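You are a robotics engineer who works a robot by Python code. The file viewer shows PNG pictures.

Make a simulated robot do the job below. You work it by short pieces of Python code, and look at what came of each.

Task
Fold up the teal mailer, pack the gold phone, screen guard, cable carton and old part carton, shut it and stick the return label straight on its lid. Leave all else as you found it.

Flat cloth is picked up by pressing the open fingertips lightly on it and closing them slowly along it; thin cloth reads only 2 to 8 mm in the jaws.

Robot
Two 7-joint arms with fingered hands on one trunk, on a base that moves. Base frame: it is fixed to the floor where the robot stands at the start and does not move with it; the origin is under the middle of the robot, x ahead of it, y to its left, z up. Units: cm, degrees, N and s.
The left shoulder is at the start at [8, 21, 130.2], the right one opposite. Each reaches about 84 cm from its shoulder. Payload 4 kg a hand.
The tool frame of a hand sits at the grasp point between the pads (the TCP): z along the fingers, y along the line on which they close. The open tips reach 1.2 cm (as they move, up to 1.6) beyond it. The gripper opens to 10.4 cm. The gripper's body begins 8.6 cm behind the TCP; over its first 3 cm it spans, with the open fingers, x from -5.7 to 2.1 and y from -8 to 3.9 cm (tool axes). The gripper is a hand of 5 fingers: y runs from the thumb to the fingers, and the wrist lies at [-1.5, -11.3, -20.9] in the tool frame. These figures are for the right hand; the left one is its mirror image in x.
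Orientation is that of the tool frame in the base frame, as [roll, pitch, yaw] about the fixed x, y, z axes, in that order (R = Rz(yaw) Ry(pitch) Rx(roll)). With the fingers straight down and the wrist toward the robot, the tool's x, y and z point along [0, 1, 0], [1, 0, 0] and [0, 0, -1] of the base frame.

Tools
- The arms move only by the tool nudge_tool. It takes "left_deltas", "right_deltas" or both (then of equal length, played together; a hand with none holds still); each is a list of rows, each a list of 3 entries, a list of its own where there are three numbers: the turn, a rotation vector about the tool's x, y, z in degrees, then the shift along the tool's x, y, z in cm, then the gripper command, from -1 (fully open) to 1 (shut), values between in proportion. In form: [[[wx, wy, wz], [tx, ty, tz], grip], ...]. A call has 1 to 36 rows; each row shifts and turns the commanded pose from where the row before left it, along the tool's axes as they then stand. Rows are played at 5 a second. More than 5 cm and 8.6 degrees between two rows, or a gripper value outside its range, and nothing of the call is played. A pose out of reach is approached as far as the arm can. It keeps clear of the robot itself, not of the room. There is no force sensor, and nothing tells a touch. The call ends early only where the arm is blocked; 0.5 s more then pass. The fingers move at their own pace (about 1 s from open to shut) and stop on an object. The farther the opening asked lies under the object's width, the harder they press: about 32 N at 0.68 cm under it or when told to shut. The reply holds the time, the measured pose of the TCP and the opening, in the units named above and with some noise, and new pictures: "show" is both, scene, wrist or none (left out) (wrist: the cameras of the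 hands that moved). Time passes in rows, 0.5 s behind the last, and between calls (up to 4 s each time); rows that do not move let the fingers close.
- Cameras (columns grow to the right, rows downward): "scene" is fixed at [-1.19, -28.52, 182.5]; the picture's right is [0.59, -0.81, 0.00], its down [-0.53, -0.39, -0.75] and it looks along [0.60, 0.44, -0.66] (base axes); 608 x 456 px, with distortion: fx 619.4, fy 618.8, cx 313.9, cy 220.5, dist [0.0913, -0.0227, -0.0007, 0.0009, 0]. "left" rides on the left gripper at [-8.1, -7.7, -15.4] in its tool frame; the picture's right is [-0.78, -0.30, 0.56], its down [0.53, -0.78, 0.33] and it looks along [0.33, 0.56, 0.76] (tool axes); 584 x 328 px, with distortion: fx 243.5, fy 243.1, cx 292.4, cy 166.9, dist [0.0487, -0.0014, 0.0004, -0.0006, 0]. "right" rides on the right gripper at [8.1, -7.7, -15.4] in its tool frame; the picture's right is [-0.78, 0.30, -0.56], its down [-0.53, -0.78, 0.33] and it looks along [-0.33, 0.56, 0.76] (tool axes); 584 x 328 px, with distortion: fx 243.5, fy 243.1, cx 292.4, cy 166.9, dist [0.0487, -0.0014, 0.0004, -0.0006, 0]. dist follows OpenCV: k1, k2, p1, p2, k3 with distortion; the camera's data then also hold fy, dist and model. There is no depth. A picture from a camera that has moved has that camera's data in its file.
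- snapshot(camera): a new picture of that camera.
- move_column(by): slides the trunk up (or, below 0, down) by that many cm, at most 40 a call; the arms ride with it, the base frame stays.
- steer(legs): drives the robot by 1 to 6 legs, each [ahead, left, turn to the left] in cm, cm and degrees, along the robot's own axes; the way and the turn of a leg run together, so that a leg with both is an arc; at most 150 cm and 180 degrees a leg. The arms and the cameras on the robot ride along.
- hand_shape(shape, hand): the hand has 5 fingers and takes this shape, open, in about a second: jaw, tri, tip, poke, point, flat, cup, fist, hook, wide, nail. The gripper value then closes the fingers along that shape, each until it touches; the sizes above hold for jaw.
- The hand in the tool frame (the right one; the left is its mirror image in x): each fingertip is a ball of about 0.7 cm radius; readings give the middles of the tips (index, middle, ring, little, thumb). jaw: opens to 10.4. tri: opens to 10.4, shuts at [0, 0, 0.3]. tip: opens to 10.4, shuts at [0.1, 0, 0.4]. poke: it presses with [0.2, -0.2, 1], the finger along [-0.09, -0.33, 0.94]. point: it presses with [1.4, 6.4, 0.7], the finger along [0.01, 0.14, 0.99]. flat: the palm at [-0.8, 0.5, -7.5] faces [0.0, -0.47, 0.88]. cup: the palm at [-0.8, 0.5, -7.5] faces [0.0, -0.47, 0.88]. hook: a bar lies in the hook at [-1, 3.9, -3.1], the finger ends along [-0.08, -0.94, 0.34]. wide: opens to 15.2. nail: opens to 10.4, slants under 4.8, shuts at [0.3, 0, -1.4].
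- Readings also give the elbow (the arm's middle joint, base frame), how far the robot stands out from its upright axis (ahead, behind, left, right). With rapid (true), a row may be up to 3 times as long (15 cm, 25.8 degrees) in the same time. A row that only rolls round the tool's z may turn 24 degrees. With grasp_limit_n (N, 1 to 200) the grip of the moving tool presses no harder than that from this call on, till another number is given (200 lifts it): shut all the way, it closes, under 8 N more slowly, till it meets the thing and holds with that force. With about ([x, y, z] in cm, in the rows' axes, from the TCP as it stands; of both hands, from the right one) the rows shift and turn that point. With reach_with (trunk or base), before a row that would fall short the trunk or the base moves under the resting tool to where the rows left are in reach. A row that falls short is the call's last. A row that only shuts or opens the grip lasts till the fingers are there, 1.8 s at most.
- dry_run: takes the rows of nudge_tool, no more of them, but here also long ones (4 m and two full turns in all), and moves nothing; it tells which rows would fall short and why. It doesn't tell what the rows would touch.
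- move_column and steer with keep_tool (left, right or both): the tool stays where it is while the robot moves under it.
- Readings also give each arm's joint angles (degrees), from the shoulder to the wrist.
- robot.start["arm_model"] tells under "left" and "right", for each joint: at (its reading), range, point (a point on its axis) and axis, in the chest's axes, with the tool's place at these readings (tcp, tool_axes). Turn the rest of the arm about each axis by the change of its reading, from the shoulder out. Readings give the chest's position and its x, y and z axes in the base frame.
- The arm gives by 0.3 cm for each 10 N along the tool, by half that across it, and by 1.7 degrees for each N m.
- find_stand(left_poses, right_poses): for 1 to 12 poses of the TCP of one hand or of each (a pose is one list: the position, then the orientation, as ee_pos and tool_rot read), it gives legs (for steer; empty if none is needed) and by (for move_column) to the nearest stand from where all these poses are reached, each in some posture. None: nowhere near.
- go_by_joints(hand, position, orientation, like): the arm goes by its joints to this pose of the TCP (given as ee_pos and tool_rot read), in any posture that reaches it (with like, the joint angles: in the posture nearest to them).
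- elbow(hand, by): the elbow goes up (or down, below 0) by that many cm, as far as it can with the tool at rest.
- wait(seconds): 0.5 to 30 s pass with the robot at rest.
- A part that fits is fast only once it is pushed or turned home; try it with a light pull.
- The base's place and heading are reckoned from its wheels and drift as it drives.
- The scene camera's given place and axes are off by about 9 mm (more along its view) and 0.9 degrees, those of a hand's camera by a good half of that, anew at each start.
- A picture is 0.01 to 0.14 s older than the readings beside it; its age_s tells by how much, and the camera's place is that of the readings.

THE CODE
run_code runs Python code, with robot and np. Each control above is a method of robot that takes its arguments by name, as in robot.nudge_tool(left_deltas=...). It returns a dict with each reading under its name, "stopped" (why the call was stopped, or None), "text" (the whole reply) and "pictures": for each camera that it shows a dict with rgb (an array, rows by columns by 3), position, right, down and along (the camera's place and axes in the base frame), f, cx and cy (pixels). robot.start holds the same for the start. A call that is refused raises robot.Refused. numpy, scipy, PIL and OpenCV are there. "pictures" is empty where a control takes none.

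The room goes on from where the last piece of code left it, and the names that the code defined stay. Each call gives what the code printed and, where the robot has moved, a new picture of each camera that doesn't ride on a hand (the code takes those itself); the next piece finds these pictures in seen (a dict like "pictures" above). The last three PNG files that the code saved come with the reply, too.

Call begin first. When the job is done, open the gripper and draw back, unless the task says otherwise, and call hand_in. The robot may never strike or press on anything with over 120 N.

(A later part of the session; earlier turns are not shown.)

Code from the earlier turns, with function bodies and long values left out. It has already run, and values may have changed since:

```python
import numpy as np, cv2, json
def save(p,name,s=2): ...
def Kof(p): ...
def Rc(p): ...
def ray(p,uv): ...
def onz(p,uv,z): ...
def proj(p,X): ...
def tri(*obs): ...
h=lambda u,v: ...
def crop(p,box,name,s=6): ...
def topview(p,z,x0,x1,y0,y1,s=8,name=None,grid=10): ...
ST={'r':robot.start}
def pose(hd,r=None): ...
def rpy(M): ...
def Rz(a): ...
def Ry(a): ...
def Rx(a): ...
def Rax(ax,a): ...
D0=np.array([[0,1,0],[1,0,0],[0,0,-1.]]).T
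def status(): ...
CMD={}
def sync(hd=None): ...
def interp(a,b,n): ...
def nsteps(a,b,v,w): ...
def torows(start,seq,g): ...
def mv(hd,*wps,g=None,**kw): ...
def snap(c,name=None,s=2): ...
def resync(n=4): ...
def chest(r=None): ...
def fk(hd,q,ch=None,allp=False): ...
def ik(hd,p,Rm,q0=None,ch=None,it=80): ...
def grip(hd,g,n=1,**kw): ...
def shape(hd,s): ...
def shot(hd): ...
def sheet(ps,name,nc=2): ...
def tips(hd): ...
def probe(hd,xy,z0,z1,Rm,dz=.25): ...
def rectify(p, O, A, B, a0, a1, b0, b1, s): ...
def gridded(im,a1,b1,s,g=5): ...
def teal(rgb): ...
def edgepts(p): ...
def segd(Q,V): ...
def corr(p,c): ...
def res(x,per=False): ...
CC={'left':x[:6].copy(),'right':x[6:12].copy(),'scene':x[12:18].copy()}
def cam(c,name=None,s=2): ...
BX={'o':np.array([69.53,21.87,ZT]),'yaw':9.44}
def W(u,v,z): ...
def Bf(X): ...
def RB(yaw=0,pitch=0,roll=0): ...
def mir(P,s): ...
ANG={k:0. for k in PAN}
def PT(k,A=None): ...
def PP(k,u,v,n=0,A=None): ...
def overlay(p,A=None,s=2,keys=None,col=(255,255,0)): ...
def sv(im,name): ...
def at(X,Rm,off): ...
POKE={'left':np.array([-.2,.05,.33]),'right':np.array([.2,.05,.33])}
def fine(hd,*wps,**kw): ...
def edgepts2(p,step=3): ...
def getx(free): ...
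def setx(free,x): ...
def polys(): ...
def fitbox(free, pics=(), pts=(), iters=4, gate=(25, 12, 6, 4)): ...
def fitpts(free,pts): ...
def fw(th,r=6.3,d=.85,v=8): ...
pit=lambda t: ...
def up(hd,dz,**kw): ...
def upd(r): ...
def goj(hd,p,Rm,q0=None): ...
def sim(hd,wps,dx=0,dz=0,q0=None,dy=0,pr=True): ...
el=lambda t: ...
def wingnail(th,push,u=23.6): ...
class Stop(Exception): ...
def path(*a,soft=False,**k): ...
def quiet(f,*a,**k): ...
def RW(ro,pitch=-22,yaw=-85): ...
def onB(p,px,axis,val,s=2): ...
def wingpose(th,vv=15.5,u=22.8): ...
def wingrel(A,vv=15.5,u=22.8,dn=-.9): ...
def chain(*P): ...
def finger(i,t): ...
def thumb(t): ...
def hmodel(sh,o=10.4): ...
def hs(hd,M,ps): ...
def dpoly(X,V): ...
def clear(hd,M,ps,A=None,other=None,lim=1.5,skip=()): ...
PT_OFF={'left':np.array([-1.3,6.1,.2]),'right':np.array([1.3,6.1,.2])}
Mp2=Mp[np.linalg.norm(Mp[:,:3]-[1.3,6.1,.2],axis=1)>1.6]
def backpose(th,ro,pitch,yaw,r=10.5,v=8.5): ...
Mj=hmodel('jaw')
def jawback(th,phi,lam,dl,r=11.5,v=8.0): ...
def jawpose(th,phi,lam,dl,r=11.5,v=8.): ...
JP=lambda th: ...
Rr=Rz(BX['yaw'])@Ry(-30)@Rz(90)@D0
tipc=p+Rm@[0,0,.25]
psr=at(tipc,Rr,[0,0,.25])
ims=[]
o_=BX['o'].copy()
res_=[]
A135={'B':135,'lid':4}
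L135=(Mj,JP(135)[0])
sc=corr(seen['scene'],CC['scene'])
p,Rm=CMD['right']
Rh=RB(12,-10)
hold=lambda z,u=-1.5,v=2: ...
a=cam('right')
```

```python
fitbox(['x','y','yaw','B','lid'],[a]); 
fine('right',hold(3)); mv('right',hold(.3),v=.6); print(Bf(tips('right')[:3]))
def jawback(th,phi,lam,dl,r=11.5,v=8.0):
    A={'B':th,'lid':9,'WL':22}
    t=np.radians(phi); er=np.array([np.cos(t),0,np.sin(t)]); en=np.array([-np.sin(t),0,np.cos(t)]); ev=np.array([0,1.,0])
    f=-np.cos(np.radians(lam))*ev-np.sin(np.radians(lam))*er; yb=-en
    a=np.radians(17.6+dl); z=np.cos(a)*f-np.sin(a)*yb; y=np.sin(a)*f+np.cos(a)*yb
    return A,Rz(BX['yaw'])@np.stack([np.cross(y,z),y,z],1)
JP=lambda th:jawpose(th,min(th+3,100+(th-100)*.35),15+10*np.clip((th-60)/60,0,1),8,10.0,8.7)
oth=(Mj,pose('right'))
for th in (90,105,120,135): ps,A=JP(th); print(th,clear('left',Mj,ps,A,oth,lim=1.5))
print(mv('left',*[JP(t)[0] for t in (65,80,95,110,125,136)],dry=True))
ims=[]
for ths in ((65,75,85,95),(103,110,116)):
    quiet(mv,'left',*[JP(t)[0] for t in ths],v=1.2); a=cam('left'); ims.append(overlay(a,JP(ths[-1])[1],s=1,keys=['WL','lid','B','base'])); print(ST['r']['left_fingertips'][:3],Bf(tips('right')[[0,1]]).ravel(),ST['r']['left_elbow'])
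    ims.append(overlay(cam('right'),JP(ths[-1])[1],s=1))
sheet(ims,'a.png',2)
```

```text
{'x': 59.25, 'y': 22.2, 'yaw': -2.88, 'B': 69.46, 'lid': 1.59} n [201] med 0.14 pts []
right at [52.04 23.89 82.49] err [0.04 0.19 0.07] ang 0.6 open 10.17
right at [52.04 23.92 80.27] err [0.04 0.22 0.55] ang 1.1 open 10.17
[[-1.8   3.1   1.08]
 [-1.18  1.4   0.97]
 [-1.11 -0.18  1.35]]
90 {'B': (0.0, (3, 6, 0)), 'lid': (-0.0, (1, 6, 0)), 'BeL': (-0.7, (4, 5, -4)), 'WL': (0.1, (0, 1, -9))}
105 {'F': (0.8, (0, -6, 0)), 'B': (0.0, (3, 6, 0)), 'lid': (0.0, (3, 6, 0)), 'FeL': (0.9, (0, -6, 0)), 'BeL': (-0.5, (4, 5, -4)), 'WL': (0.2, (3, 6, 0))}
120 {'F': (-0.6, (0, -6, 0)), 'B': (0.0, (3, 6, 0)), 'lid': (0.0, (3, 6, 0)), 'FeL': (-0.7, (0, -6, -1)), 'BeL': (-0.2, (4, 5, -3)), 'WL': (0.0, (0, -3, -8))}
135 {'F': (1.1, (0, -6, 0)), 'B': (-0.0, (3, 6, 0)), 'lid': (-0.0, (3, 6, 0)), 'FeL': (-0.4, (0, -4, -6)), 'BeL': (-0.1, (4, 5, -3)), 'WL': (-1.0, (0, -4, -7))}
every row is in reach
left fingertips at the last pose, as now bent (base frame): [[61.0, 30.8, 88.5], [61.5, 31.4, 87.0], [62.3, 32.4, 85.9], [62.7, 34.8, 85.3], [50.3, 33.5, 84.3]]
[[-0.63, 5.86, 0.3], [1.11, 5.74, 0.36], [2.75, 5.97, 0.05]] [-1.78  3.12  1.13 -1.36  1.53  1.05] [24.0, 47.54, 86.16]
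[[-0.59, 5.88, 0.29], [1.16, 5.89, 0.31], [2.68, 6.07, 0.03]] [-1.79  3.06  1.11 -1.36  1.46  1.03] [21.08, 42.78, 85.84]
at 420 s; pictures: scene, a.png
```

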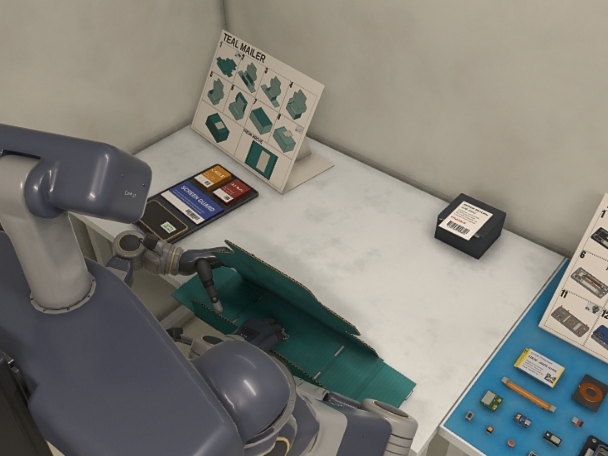

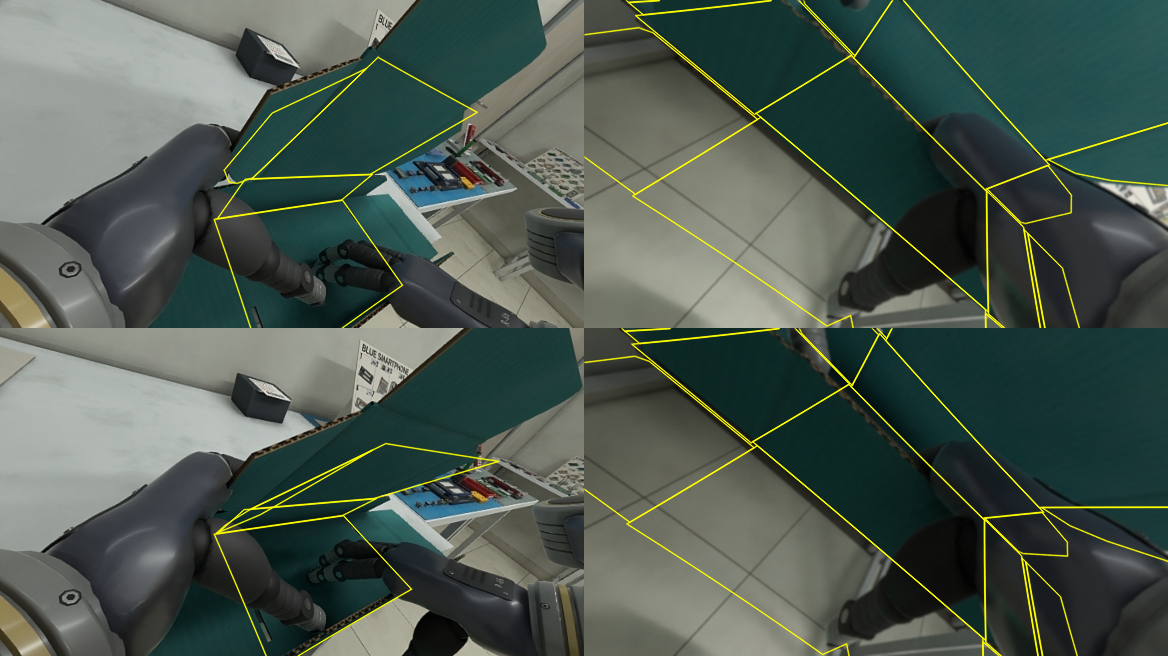

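```python
a=cam('left'); b=cam('right'); sc=cam('scene')
ANG.update(B=112,lid=4,WL=22,WR=0,tuck=0)
sv(overlay(a),'a.png'); sv(overlay(b),'b.png'); sv(overlay(sc,s=3)[500:1300,400:1400],'c.png')
```

```text
at 420 s; pictures: a.png, b.png, c.png
```

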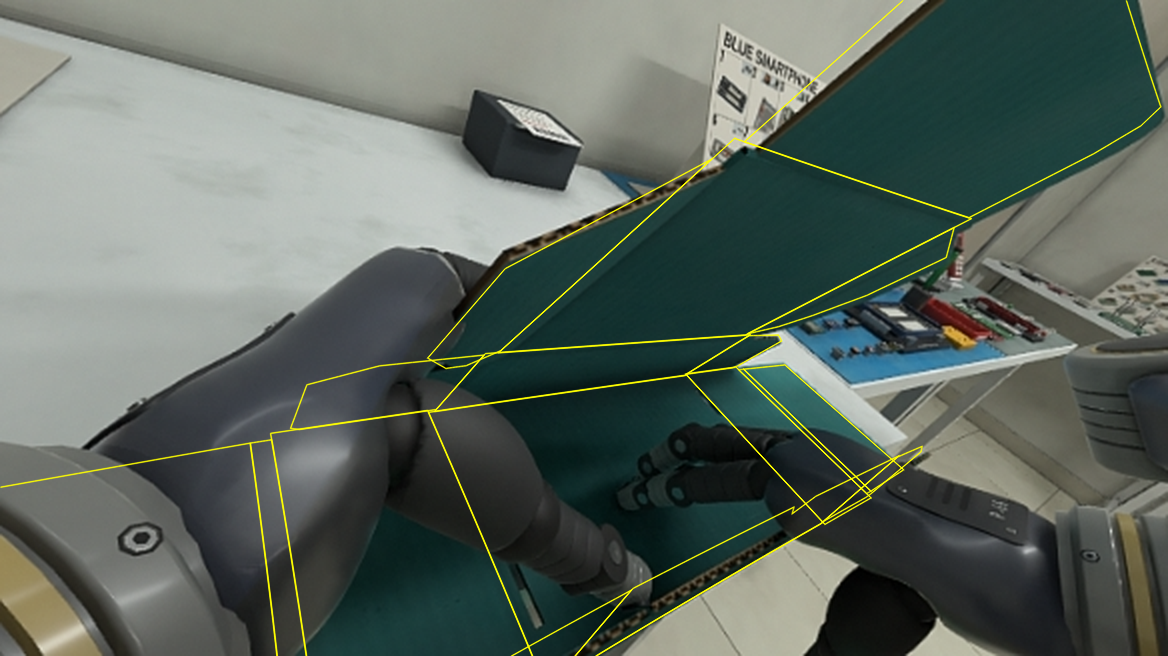

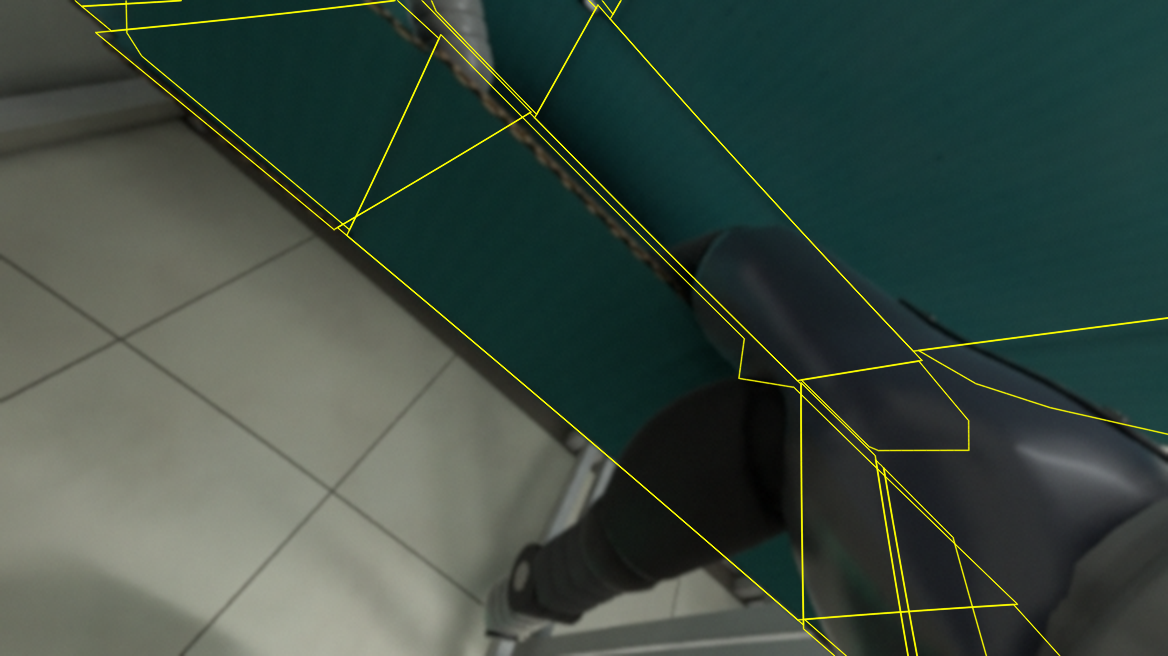

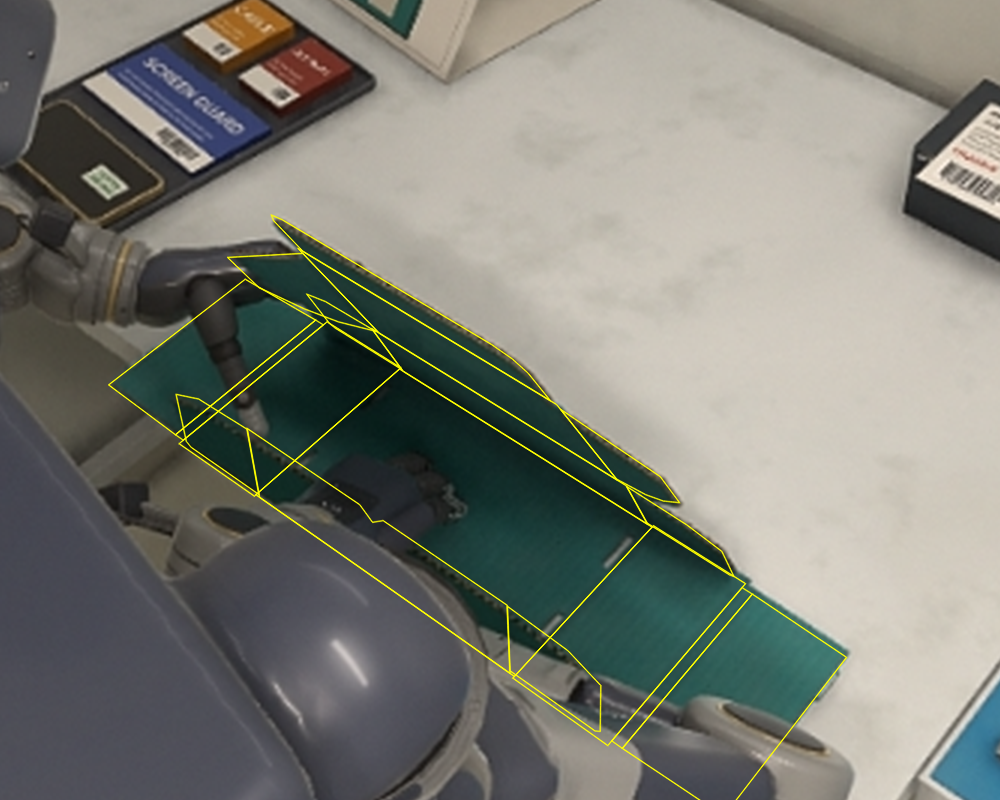

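```python
_jb=jawback
def jawback(th,phi,lam,dl,r=11.5,v=8.0):
    A,Rm=_jb(th,phi,lam,dl); A['lid']=3; return A,Rm
JP2=lambda th:jawpose(th,88-(th-113)*.1,25,8,10.3,8.3)
for th in (113,120,128,137): ps,A=JP2(th); print(th,clear('left',Mj,ps,A,oth,lim=1.5))
print(mv('left',*[JP2(t)[0] for t in (113,120,128,137)],dry=True))
ims=[]
for ths in ((112,118,124),(130,137)):
    quiet(mv,'left',*[JP2(t)[0] for t in ths],v=1.,w=4); a=cam('left'); A={**ANG,**JP2(ths[-1])[1]}; ims.append(overlay(a,A)); print(ST['r']['left_fingertips'][:3],Bf(tips('right')[[0,1]]).ravel(),ST['r']['left_elbow'])
sheet(ims,'a.png',1); sv(overlay(cam('scene'),A,s=3)[500:1300,400:1400],'c.png')
```

```text
113 {'B': (0.0, (3, 6, 0)), 'lid': (-0.0, (3, 6, 0)), 'BeL': (-0.0, (4, 6, -2)), 'WL': (-0.8, (0, -3, -8))}
120 {'B': (0.1, (3, 6, 0)), 'lid': (-0.0, (3, 6, 0)), 'BeL': (-0.1, (4, 6, -2)), 'WL': (-1.6, (0, -4, -7))}
128 {'B': (0.2, (3, 6, 0)), 'lid': (-0.0, (3, 6, 0)), 'BeL': (-0.1, (4, 6, -2)), 'WL': (-1.0, (0, -4, -6))}
137 {'B': (0.5, (3, 6, 0)), 'lid': (-0.0, (3, 6, 0)), 'BeL': (0.1, (4, 6, -2)), 'WL': (-0.8, (0, -5, -4))}
every row is in reach
left fingertips at the last pose, as now bent (base frame): [[61.4, 30.4, 89.3], [61.3, 31.0, 87.8], [61.5, 32.0, 86.5], [61.7, 34.6, 85.8], [50.0, 33.1, 90.5]]
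[[-0.61, 5.84, 0.28], [1.16, 5.89, 0.31], [2.78, 5.95, 0.12]] [-1.83  3.1   1.12 -1.4   1.45  0.92] [23.31, 46.67, 86.0]
[[-0.61, 5.84, 0.28], [1.16, 5.89, 0.31], [2.72, 5.9, 0.08]] [-1.77  3.07  1.14 -1.34  1.43  0.94] [22.08, 44.66, 85.7]
at 425 s; pictures: scene, a.png, c.png
```

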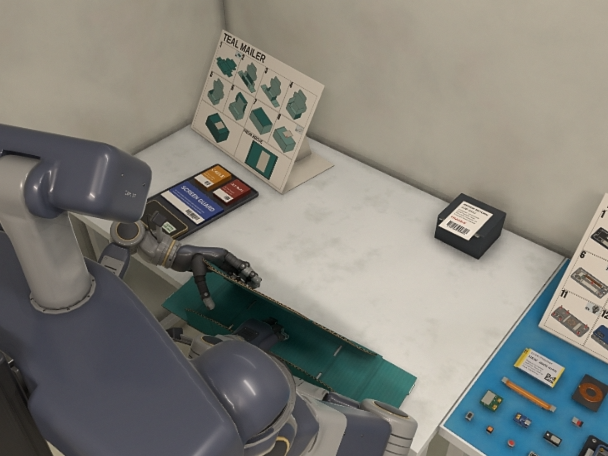

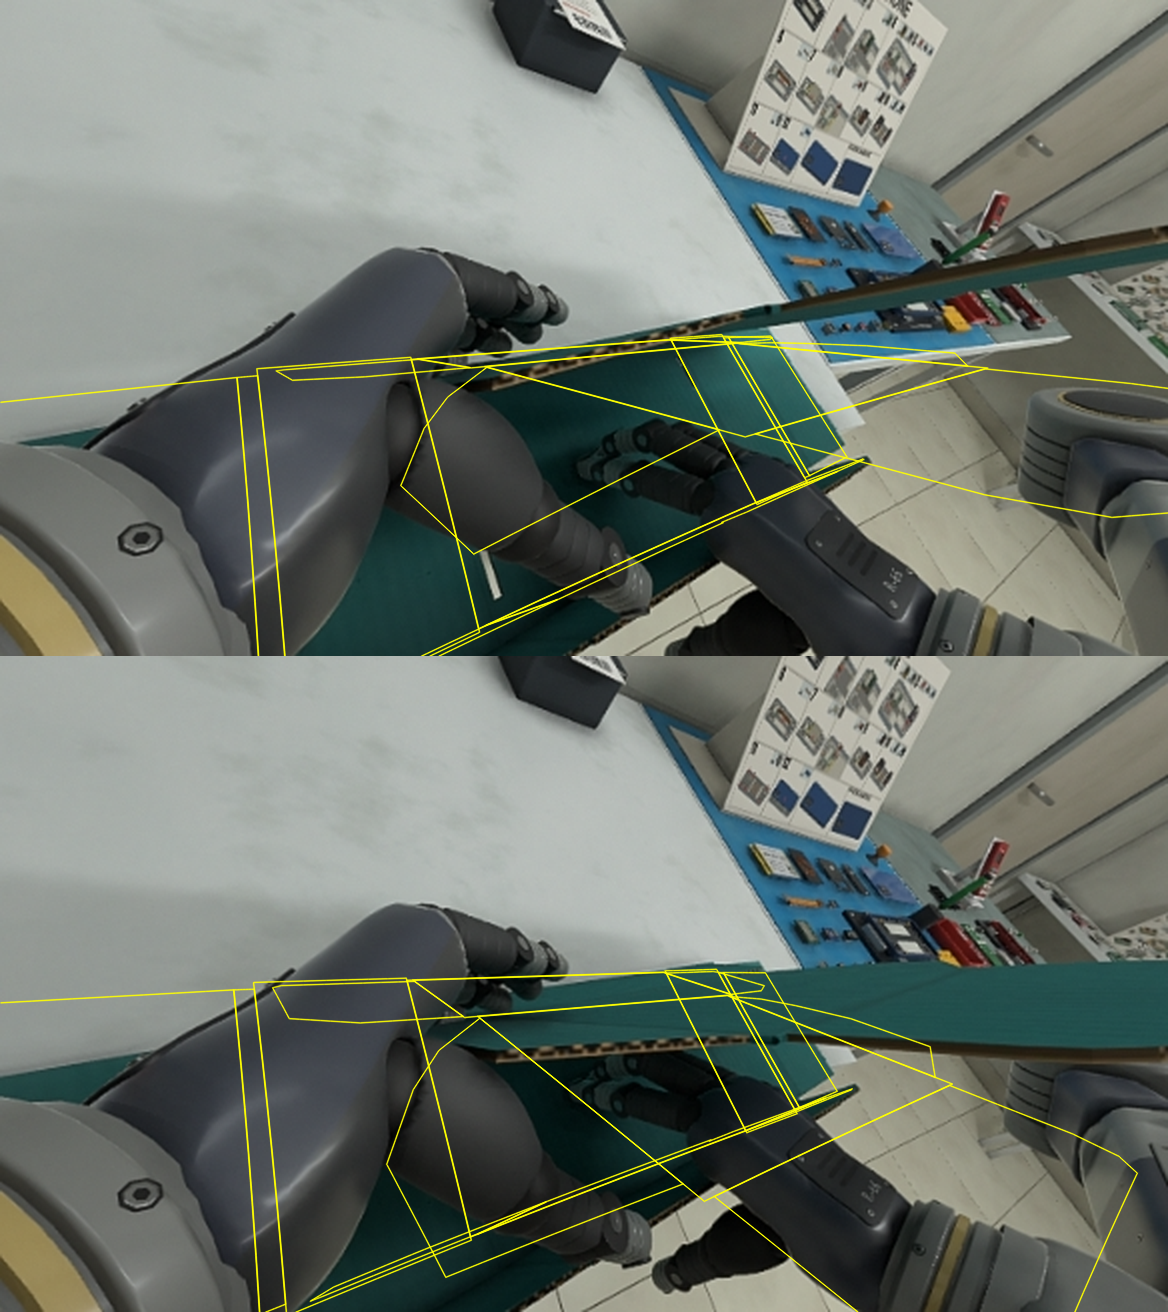

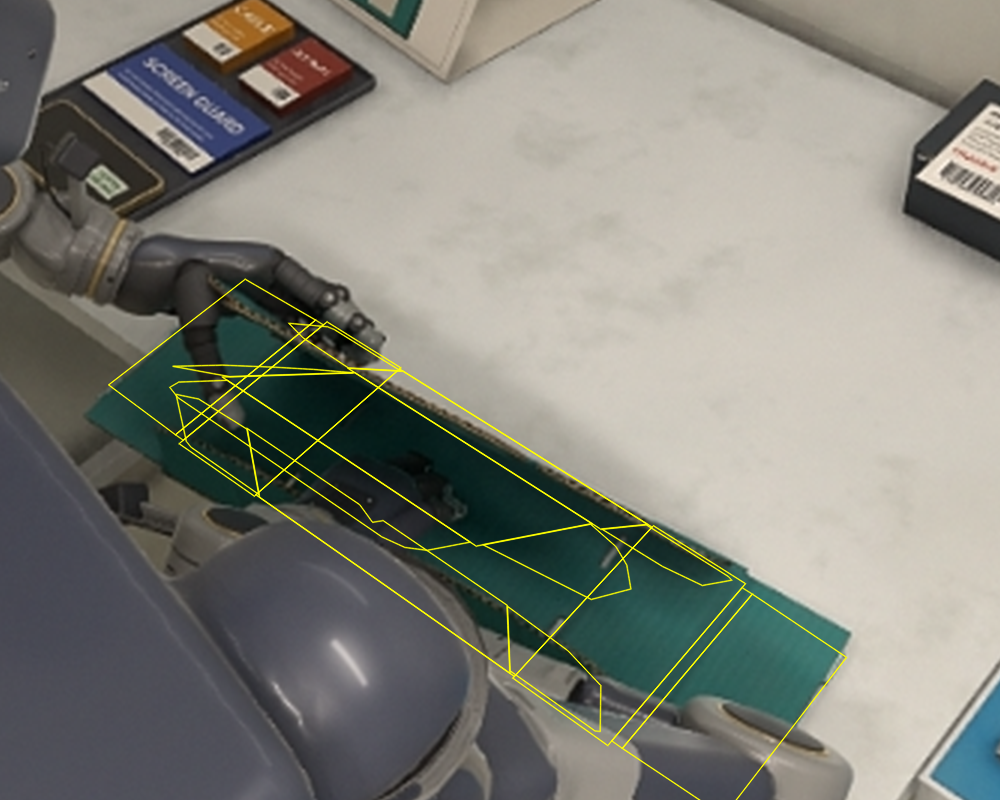

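```python
upd(robot.wait(seconds=1))
quiet(mv,'left',*[JP2(t)[0] for t in (125,112,100,90)],v=1.2)
ps=JP2(88)[0]; ev=Rz(BX['yaw'])[:,1]
quiet(mv,'left',(ps[0]+ev*11+[0,0,3],ps[1]),(W(-3,30,16),RB(-55,-20)),v=2)
a=cam('left'); sc=cam('scene'); BX['yaw']+=4; BX['o'][0]-=.3; ANG.update(B=85,lid=0,WL=18)
fitbox(['x','y','yaw','B','lid','WL'],[a,sc]); sv(overlay(a),'a.png'); sv(overlay(sc,s=3)[400:1300,400:1400],'c.png'); status()
```

```text
{'x': 58.29, 'y': 22.03, 'yaw': 2.89, 'B': 96.12, 'lid': 2.53, 'WL': 2.52} n [158, 140] med 0.34 pts []
left [57.57, 52.14, 95.88] [159.9, 0.0, 31.9] jaw open 10.39 q [73.4, 39.6, -36.5, 99.5, 88.9, -104.0, -53.4] elb [26.68, 59.91, 91.97]
right [52.22, 23.93, 80.22] [168.6, -0.1, 98.1] jaw open 10.16 q [20.1, 44.9, -110.5, 114.3, -8.1, -94.7, 89.0] elb [42.31, -8.91, 95.44]
base [14.43, 21.19, 0.2] chest [16.85, 21.54, 116.07] t 434.9
at 435 s; pictures: scene, a.png, c.png
```

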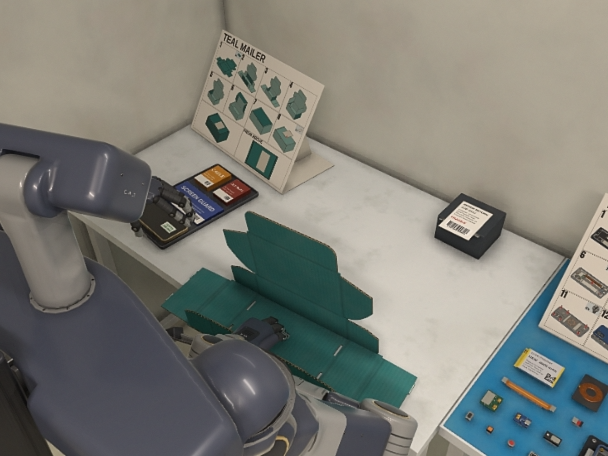

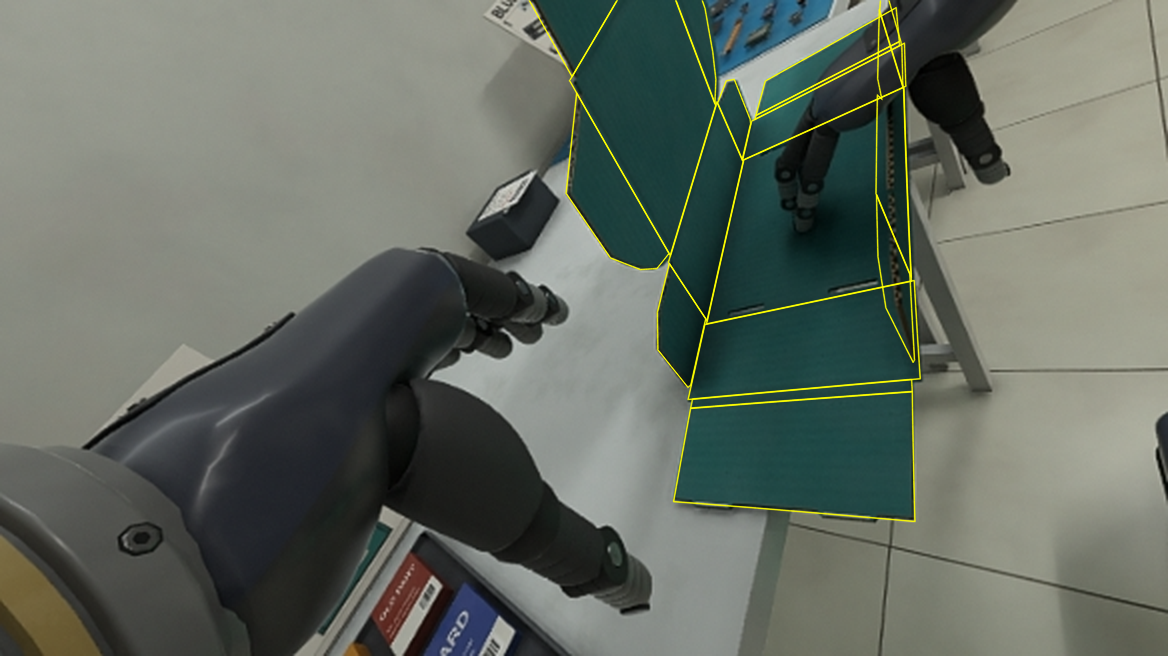

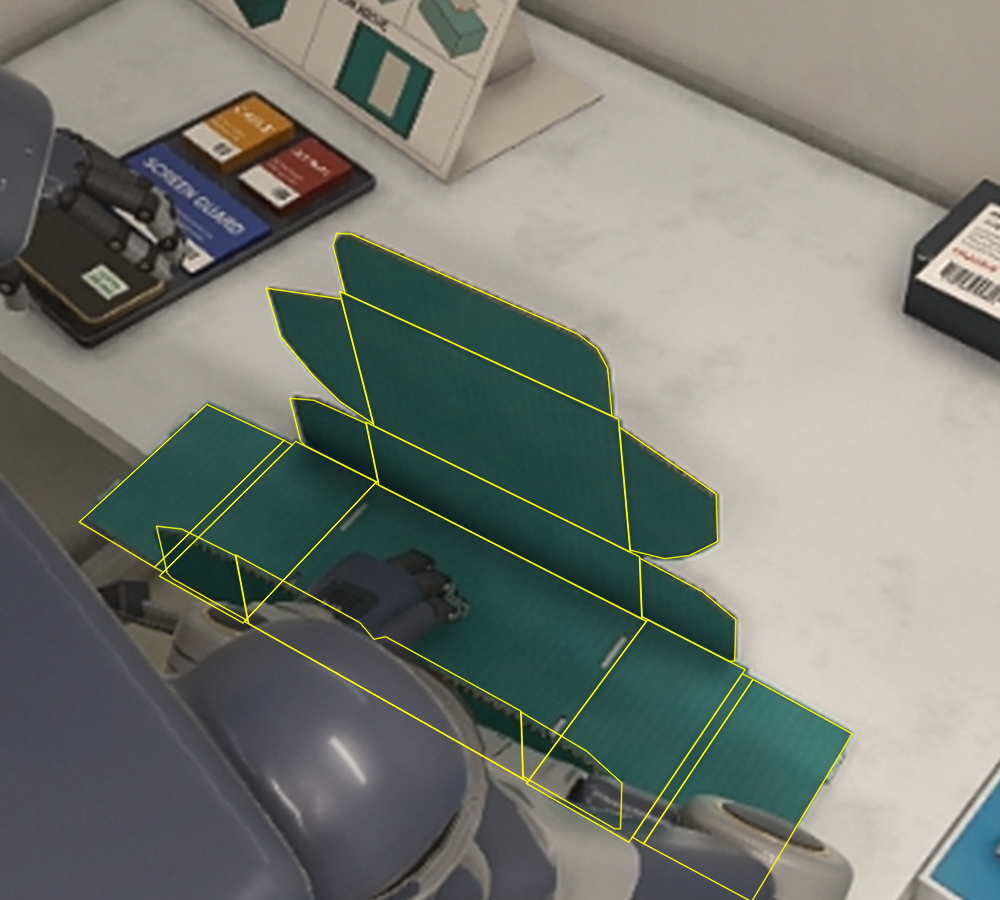

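```python
p,Rm=CMD['right']; mv('right',(p+[0,0,2],Rm),v=.8); mv('right',(p+[-1,0,11],Rm),v=2)
shape('right','tip')
def RH(lean=-15,yaw=90): return Rz(BX['yaw'])@Ry(lean)@Rz(yaw)@D0
Mt=hmodel('tip')
for ps in [(W(-3,-3,11),RH(-15,50)),(W(0,-3,9),RH()),(W(0.5,-3,1),RH())]: print(clear('right',Mt,ps,lim=3))
fine('right',(W(-3,-3,11),RH(-15,50)),(W(0,-3,9),RH()),(W(0.5,-3,3),RH()))
mv('right',(W(0.5,-3,.45),RH()),v=.7)
a=cam('left'); sc=cam('scene'); fitbox(['x','y','yaw','B','lid','WL'],[a]); sv(overlay(a),'a.png')
```

```text
right at [52.09 23.89 81.89] err [0.09 0.19 0.17] ang 0.3 open 10.16
right at [50.98 23.82 90.75] err [-0.02  0.12  0.03] ang 0.4 open 10.16
{'F': (1.5, (0, -6, 0))}
{'lid': (1.6, (-4, 1, -9)), 'tuck': (1.9, (-4, -2, -11))}
{'base': (-0.3, (0, 6, 0)), 'B': (2.4, (-4, 2, -5)), 'lid': (2.3, (-4, 1, -9)), 'SR': (1.7, (0, -6, 0)), 'WR': (2.6, (-2, -11, -21)), 'table': (0.0, (0, 6, 0))}
right at [58.68 19.07 83.17] err [-0.26  0.01  0.12] ang 0.4 open 9.89
right at [58.74 19.13 80.97] err [-0.2   0.07  0.47] ang 0.2 open 9.85
{'x': 58.1, 'y': 22.16, 'yaw': 2.48, 'B': 95.81, 'lid': 3.3, 'WL': 2.58} n [170] med 0.22 pts []
at 445 s; pictures: scene, a.png
```

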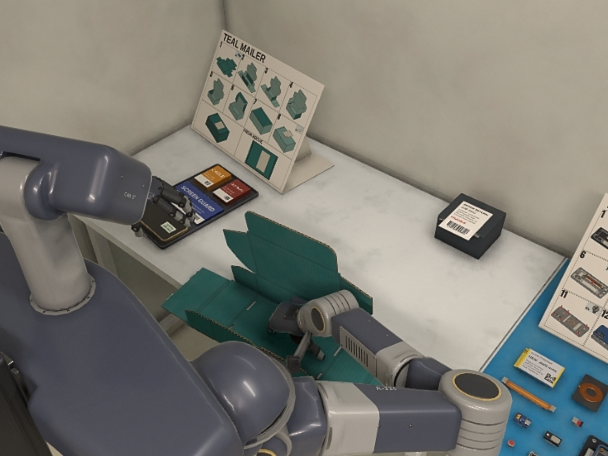

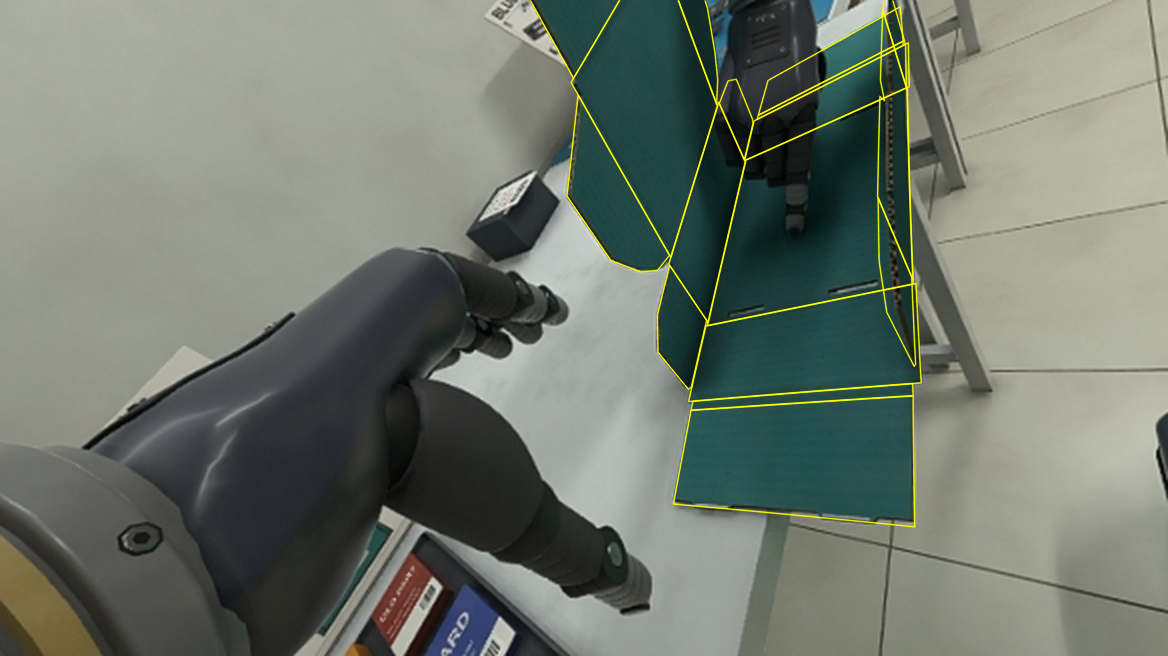

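```python
fitpts(['F'],[(a,'FeL',(-13.02,18.2),(899,318)),(a,'F',(-14.7,11.1),(892,203))])
p,Rm=CMD['right']; psr=at(p+Rm@[0,0,.25],RH(-8),[0,0,.25]); print(clear('right',Mt,psr,{'F':135}))
mv('right',psr,w=3)
shape('left','poke'); Mk=hmodel('poke'); Rp=RB(-25,-30); oth=(Mt,pose('right'))
for t in (78,110,136): ps=at(fw(t,6.3,v=3.5),Rp,POKE['left']); print(t,clear('left',Mk,ps,{'F':max(t,84)},oth,lim=2.5),ik('left',*ps))
wps=[at(W(-13,12,12),Rp,POKE['left']),at(W(-12,3.5,6.3),Rp,POKE['left'])]
print(mv('left',*wps,*[at(fw(t,6.3,v=3.5),Rp,POKE['left']) for t in (80,110,136)],dry=True))
```

```text
{'F': 84.3} [-0.9 -4.  -1.  -5.3]
{'base': (-0.8, (0, -6, 0)), 'F': (0.4, (1, 4, -6)), 'B': (1.5, (-4, 2, -7)), 'lid': (0.8, (-2, -11, -21)), 'tuck': (1.1, (-2, -11, -21)), 'WR': (-0.2, (-2, -11, -21)), 'table': (-0.5, (0, -6, 0))}
right at [58.87 19.16 80.99] err [-0.1   0.1   0.48] ang 0.4 open 9.09
78 {'F': (0.5, (0, 1, -1))} (array([ 43.63, -64.49, -36.24, 132.78,  37.51, -38.19, -84.47]), np.float64(0.010905291141014505), array([  2.35,  25.02, 104.85]))
110 {'F': (0.0, (0, 0, 0))} (array([ 55.1 , -60.76, -43.3 , 130.37,  30.03, -45.25, -81.49]), np.float64(0.008423696957909177), array([  6.73,  22.05, 102.92]))
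136 {'F': (0.0, (0, 0, 0)), 'hand': (1.4, (0, 1, -1))} (array([ 58.07, -53.59, -47.01, 125.78,  27.1 , -45.44, -75.44]), np.float64(0.0006761332845871082), array([ 8.78, 22.88, 99.58]))
left hand would fall short: row 6, 7, 8, 9, 10, 11, 12 (row 6: the arm would meet the robot's body; short by 1.0 cm and 2.0 degrees; another posture of the arm reaches the last pose; with reach_with the robot looks for a place from which the rows are in reach)
left fingertips at the last pose, as now bent (base frame): [[54.7, 25.3, 85.1], [52.2, 27.5, 89.1], [52.2, 29.3, 89.7], [52.3, 30.6, 90.1], [52.0, 25.9, 88.6]]
at 449 s; pictures: scene
```

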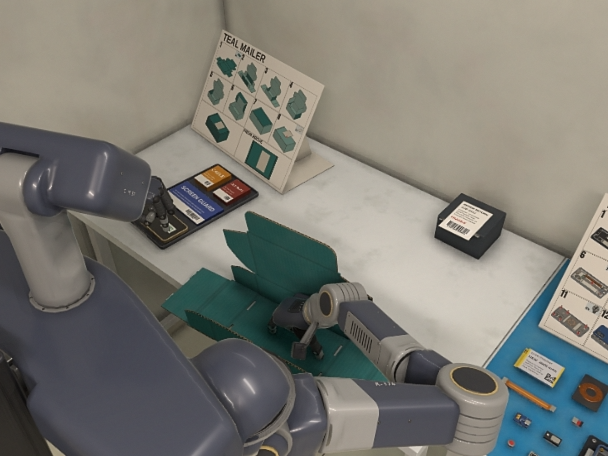

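```python
up('right',2,v=1)
upd(robot.steer(legs=[[-8,0,0]],keep_tool='both')); upd(robot.move_column(by=6,keep_tool='both')); resync(2)
a=cam('left'); fitbox(['x','y','yaw','B','lid','WL'],[a]); sv(overlay(a),'a.png')
fine('right',(W(0.6,-3,2.2),RH(-9))); mv('right',(W(0.6,-3,.4),RH(-9)),v=.7)
Rp=RB(-25,-25); wps=[at(W(-13,12,12),Rp,POKE['left']),at(W(-11,3.5,6.3),Rp,POKE['left'])]
print(mv('left',*wps,*[at(fw(t,6.3,v=3.5),Rp,POKE['left']) for t in (80,110,136)],dry=True)); status()
```

```text
right at [58.82 19.14 82.47] err [-0.15  0.08 -0.04] ang 0.1 open 9.17
{'x': 57.97, 'y': 22.16, 'yaw': 2.39, 'B': 95.53, 'lid': 3.76, 'WL': 2.55} n [167] med 0.24 pts []
right at [58.68 19.16 82.19] err [-0.01 -0.03 -0.06] ang 0.3 open 9.4
right at [58.73 19.11 80.94] err [ 0.04 -0.08  0.49] ang 0.3 open 10.42
every row is in reach
left fingertips at the last pose, as now bent (base frame): [[54.2, 25.7, 85.1], [52.4, 27.6, 89.5], [52.4, 29.3, 90.1], [52.4, 30.6, 90.6], [52.1, 26.1, 89.0]]
left [57.45, 52.07, 95.9] [159.7, -0.1, 31.9] poke open 0.01 q [63.8, 41.9, -39.9, 82.4, 83.7, -92.6, -64.0] elb [21.78, 59.9, 98.34]
right [58.73, 19.11, 80.94] [179.8, 9.2, -177.6] tip open 10.42 q [30.1, 67.4, -101.5, 73.2, 99.1, -42.7, -63.5] elb [37.44, -15.43, 110.44]
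base [6.39, 21.59, -0.3] chest [8.72, 21.47, 121.9] t 461.3
at 461 s; pictures: scene, a.png
```

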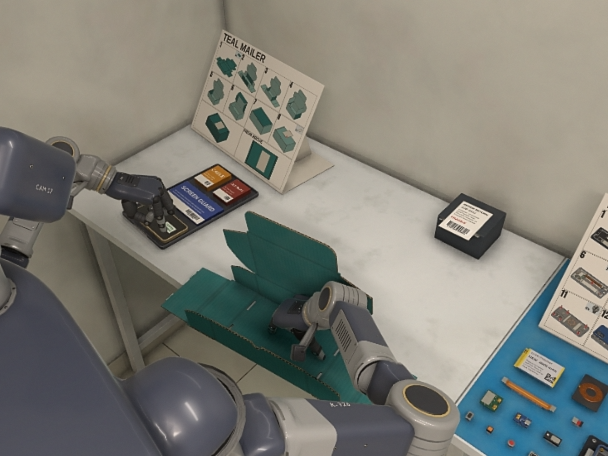

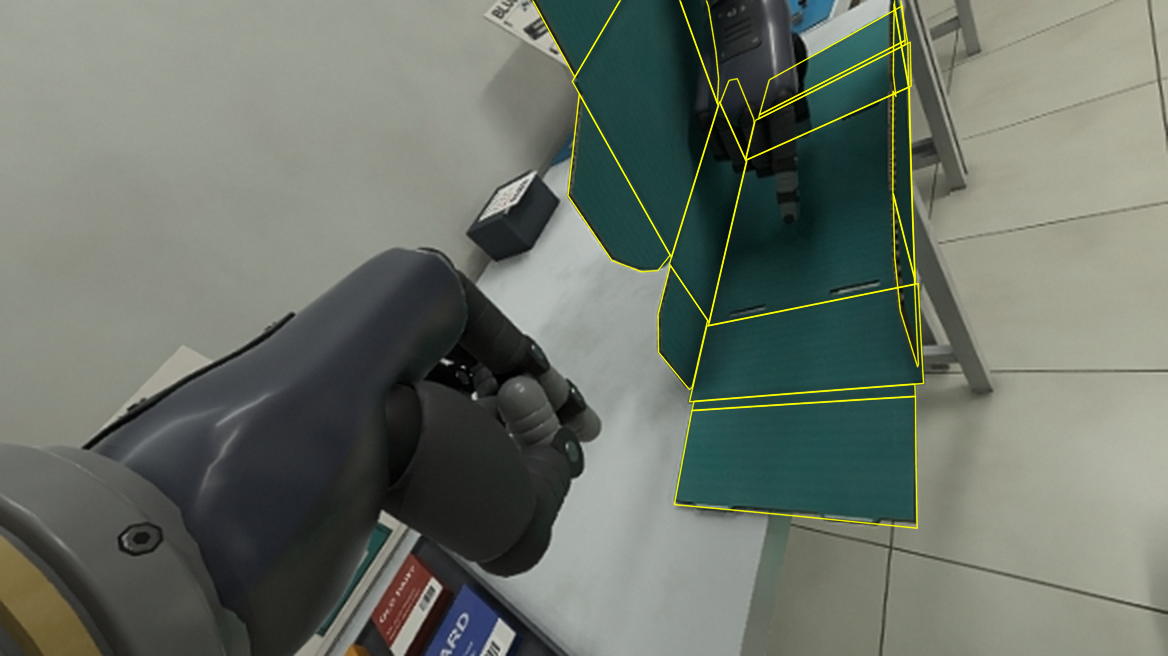

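```python
fine('left',*wps)
quiet(mv,'left',*[at(fw(t,6.3,v=3.5),Rp,POKE['left']) for t in (80,90,100,110,120,128)],v=1); print(ST['r']['left_fingertips'][0])
b=cam('left')
quiet(mv,'left',*[at(fw(t,6.3,v=3.5),Rp,POKE['left']) for t in (115,100,85,75)],v=1.2)
mv('left',at(W(-11,8,12),Rp,POKE['left']),(W(-2,27,16),RB(-60,-15)))
a=cam('left'); fitbox(['x','y','yaw','B','lid','WL'],[a]); ANG['F']=90; sheet([overlay(b,{**ANG,'F':128}),overlay(a)],'a.png',1)
```

```text
left at [46.71 25.42 86.53] err [-0.03 -0.03 -0.1 ] ang 0.1 open 0.01
[-0.35, -0.1, 0.33]
left at [54.76 48.98 96.11] err [-0.08 -0.07  0.06] ang 0.2 open 0.01
{'x': 57.95, 'y': 22.19, 'yaw': 2.53, 'B': 96.07, 'lid': 2.95, 'WL': 2.65} n [171] med 0.21 pts []
at 476 s; pictures: scene, a.png
```

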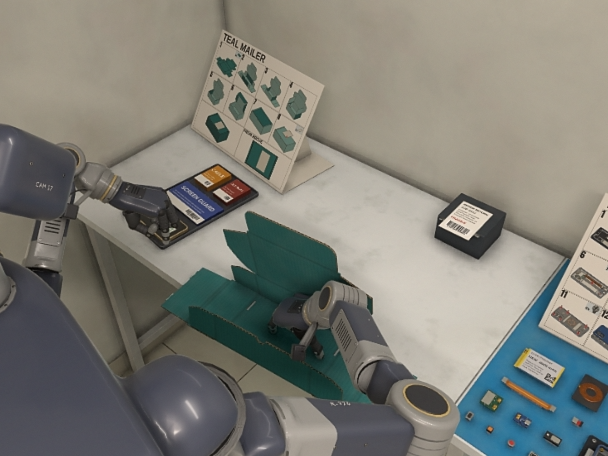

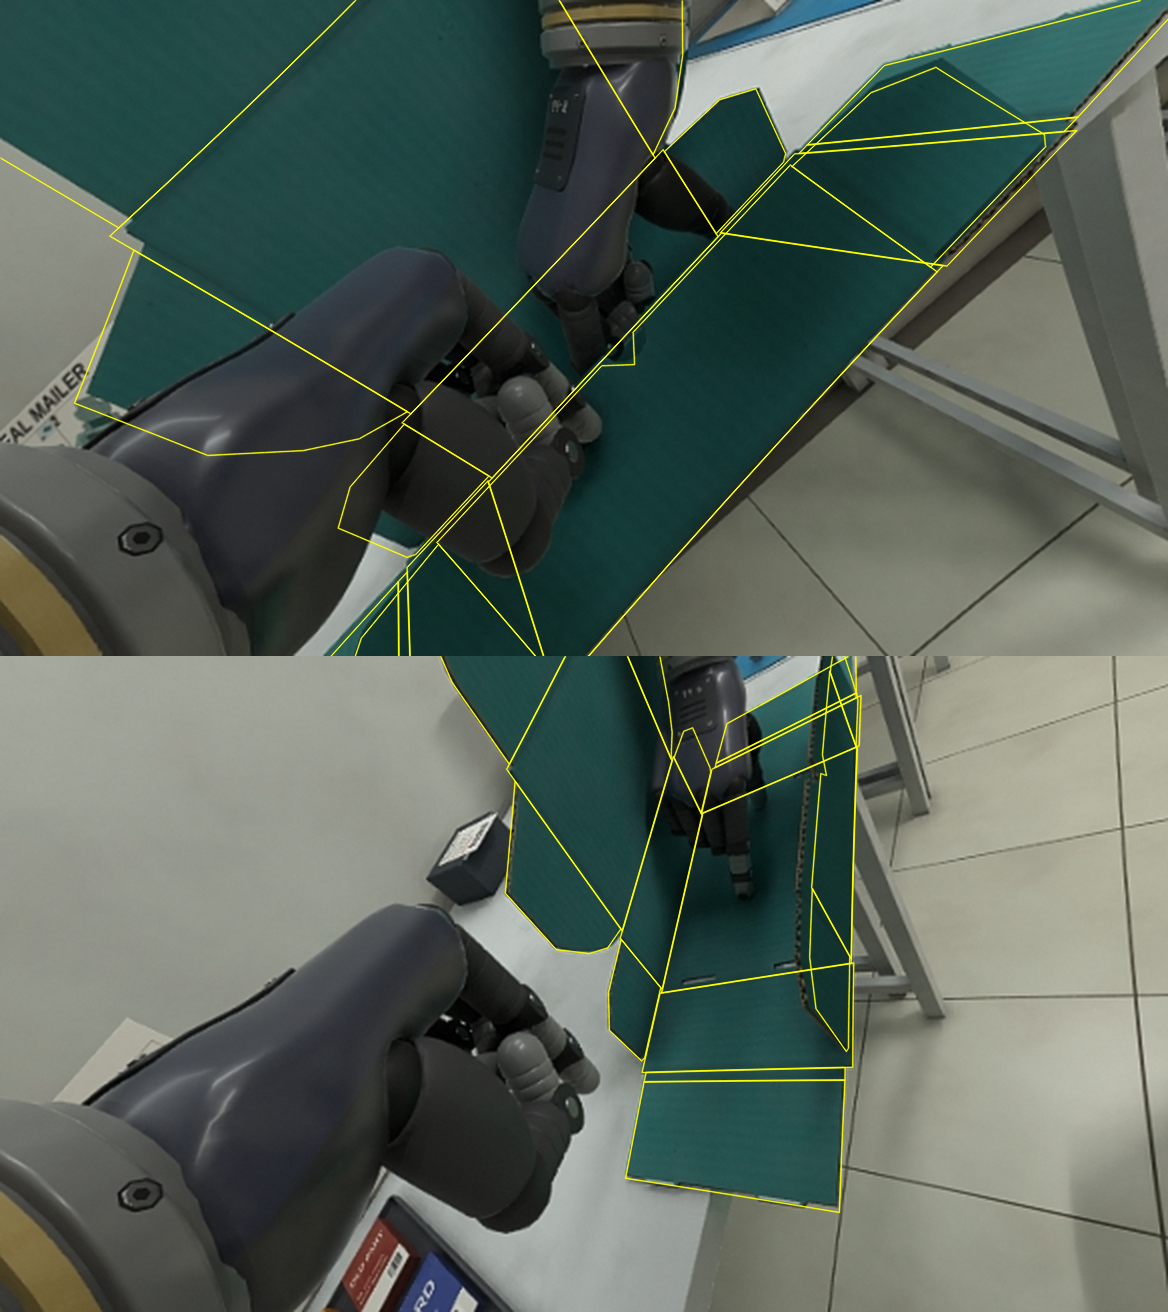

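```python
ANG['F']=95
shape('left','point'); print(ST['r']['left_fingertips'][0])
SG={'left':1,'right':-1}; SD={'left':'L','right':'R'}
def earpose(hd,wall,t,r=5.8,hh=5.4):
    s=SG[hd]; k=wall+'e'+SD[hd]; A={**ANG,k:t}
    X=PP(k,(7.35+hh)*(1 if wall=='B' else -1),s*(11.1+r),-.85,A)
    yaw=np.interp(t,[0,20,90,135],[-90,-88,-45,-30]) if wall=='B' else np.interp(t,[0,90,135],[-50,-68,-72])
    return at(X,RB(s*yaw,0),PT_OFF[hd]),A
oth=(Mt,pose('right')); ANG.update(B=90,F=90)
for wall in 'BF':
    for t in (-15,0,25,50,70,90,110,130):
        ps,A=earpose('left',wall,t); A[wall+'eL']=max(t,0); print(wall,t,clear('left',Mp2,ps,A,oth,lim=1.5))
    print(mv('left',*[earpose('left',wall,t)[0] for t in (-15,0,25,50,70,90,110,130)],dry=True))
    ANG['BeL']=90
ANG.update(B=96,F=95,BeL=0)
pb=at(W(6.75,9,6.5),RB(-25,-5),PT_OFF['left']); pf=at(W(-6.75,9,6.5),RB(-85,0),PT_OFF['left'])
print(clear('left',Mp2,pb,{'B':88},oth),clear('left',Mp2,pf,{'F':88},oth))
```

```text
[-1.35, 6.02, 0.19]
B -15 {}
B 0 {'BeL': (0.6, (-1, 5, -2))}
B 25 {'BeL': (0.8, (-1, 5, -2)), 'WL': (1.4, (1, 4, -8))}
B 50 {'BeL': (0.8, (-1, 5, -2)), 'WL': (1.4, (1, 4, -8))}
B 70 {'BeL': (0.9, (-1, 5, -2))}
B 90 {'BeL': (0.9, (-1, 5, -2))}
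B 110 {'BeL': (0.9, (-1, 5, -2))}
B 130 {'BeL': (1.0, (-1, 5, -2))}
every row is in reach
left fingertips at the last pose, as now bent (base frame): [[59.6, 30.3, 85.4], [55.0, 35.5, 91.4], [55.4, 37.0, 91.9], [56.0, 38.1, 92.3], [57.0, 31.2, 88.4]]
F -15 {}
F 0 {'FeL': (0.9, (-1, 5, -2))}
F 25 {'FeL': (0.9, (-1, 5, -2))}
F 50 {'FeL': (1.0, (-1, 5, -2))}
F 70 {'FeL': (0.9, (-1, 5, -2))}
F 90 {'FeL': (0.8, (-1, 5, -2))}
F 110 {'FeL': (0.7, (-1, 5, -2))}
F 130 {'FeL': (0.5, (-1, 5, -2))}
every row is in reach
left fingertips at the last pose, as now bent (base frame): [[55.1, 30.2, 85.4], [54.8, 37.2, 91.4], [56.1, 38.0, 92.1], [57.2, 38.4, 92.5], [53.6, 32.6, 88.4]]
{'B': (1.0, (-1, 5, -2)), 'lid': (0.8, (-1, 5, -2)), 'WL': (1.0, (-1, 5, -2))} {'F': (0.4, (-1, 5, -2)), 'FeL': (1.0, (-1, 5, -2))}
at 480 s; pictures: scene
```

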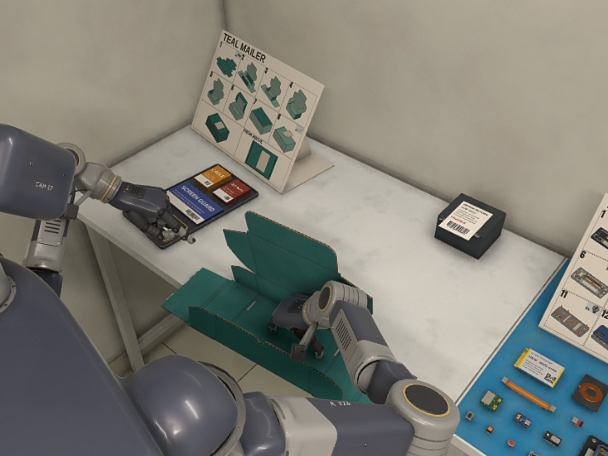

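```python
PO=PT_OFF['left']; R1=RB(-25,-5); R2=RB(-85,0)
fine('left',at(W(0,12,11),R1,PO),at(W(3.5,9,6.5),R1,PO))
quiet(mv,'left',at(W(5.5,9,6.5),R1,PO),v=1); quiet(mv,'left',at(W(6.7,9,6.5),R1,PO),v=.3); quiet(mv,'left',at(W(2,9,6.5),R1,PO),v=1.5)
fine('left',at(W(-4,9.5,6.7),R2,PO))
quiet(mv,'left',at(W(-6.6,9.5,6.7),R2,PO),v=.3); quiet(mv,'left',at(W(-4,9.5,6.7),R2,PO),v=1.5)
mv('left',at(W(-3,14,11),R2,PO),(W(-2,27,16),RB(-60,-15)))
a=cam('left'); ANG.update(B=90,F=90); fitbox(['x','y','yaw','B','lid','WL'],[a]); sv(overlay(a),'a.png')
```

```text
left at [55.84 34.81 86.09] err [-0.08 -0.05 -0.13] ang 0.4 open 0.01
left at [54.13 37.67 86.95] err [ 0.1  -0.05  0.  ] ang 0.1 open 0.01
left at [54.76 49.08 95.94] err [-0.    0.01 -0.11] ang 0.4 open 9.59
{'x': 58.01, 'y': 22.1, 'yaw': 2.27, 'B': 88.72, 'lid': 3.11, 'WL': 2.49} n [169] med 0.25 pts []
at 499 s; pictures: scene, a.png
```

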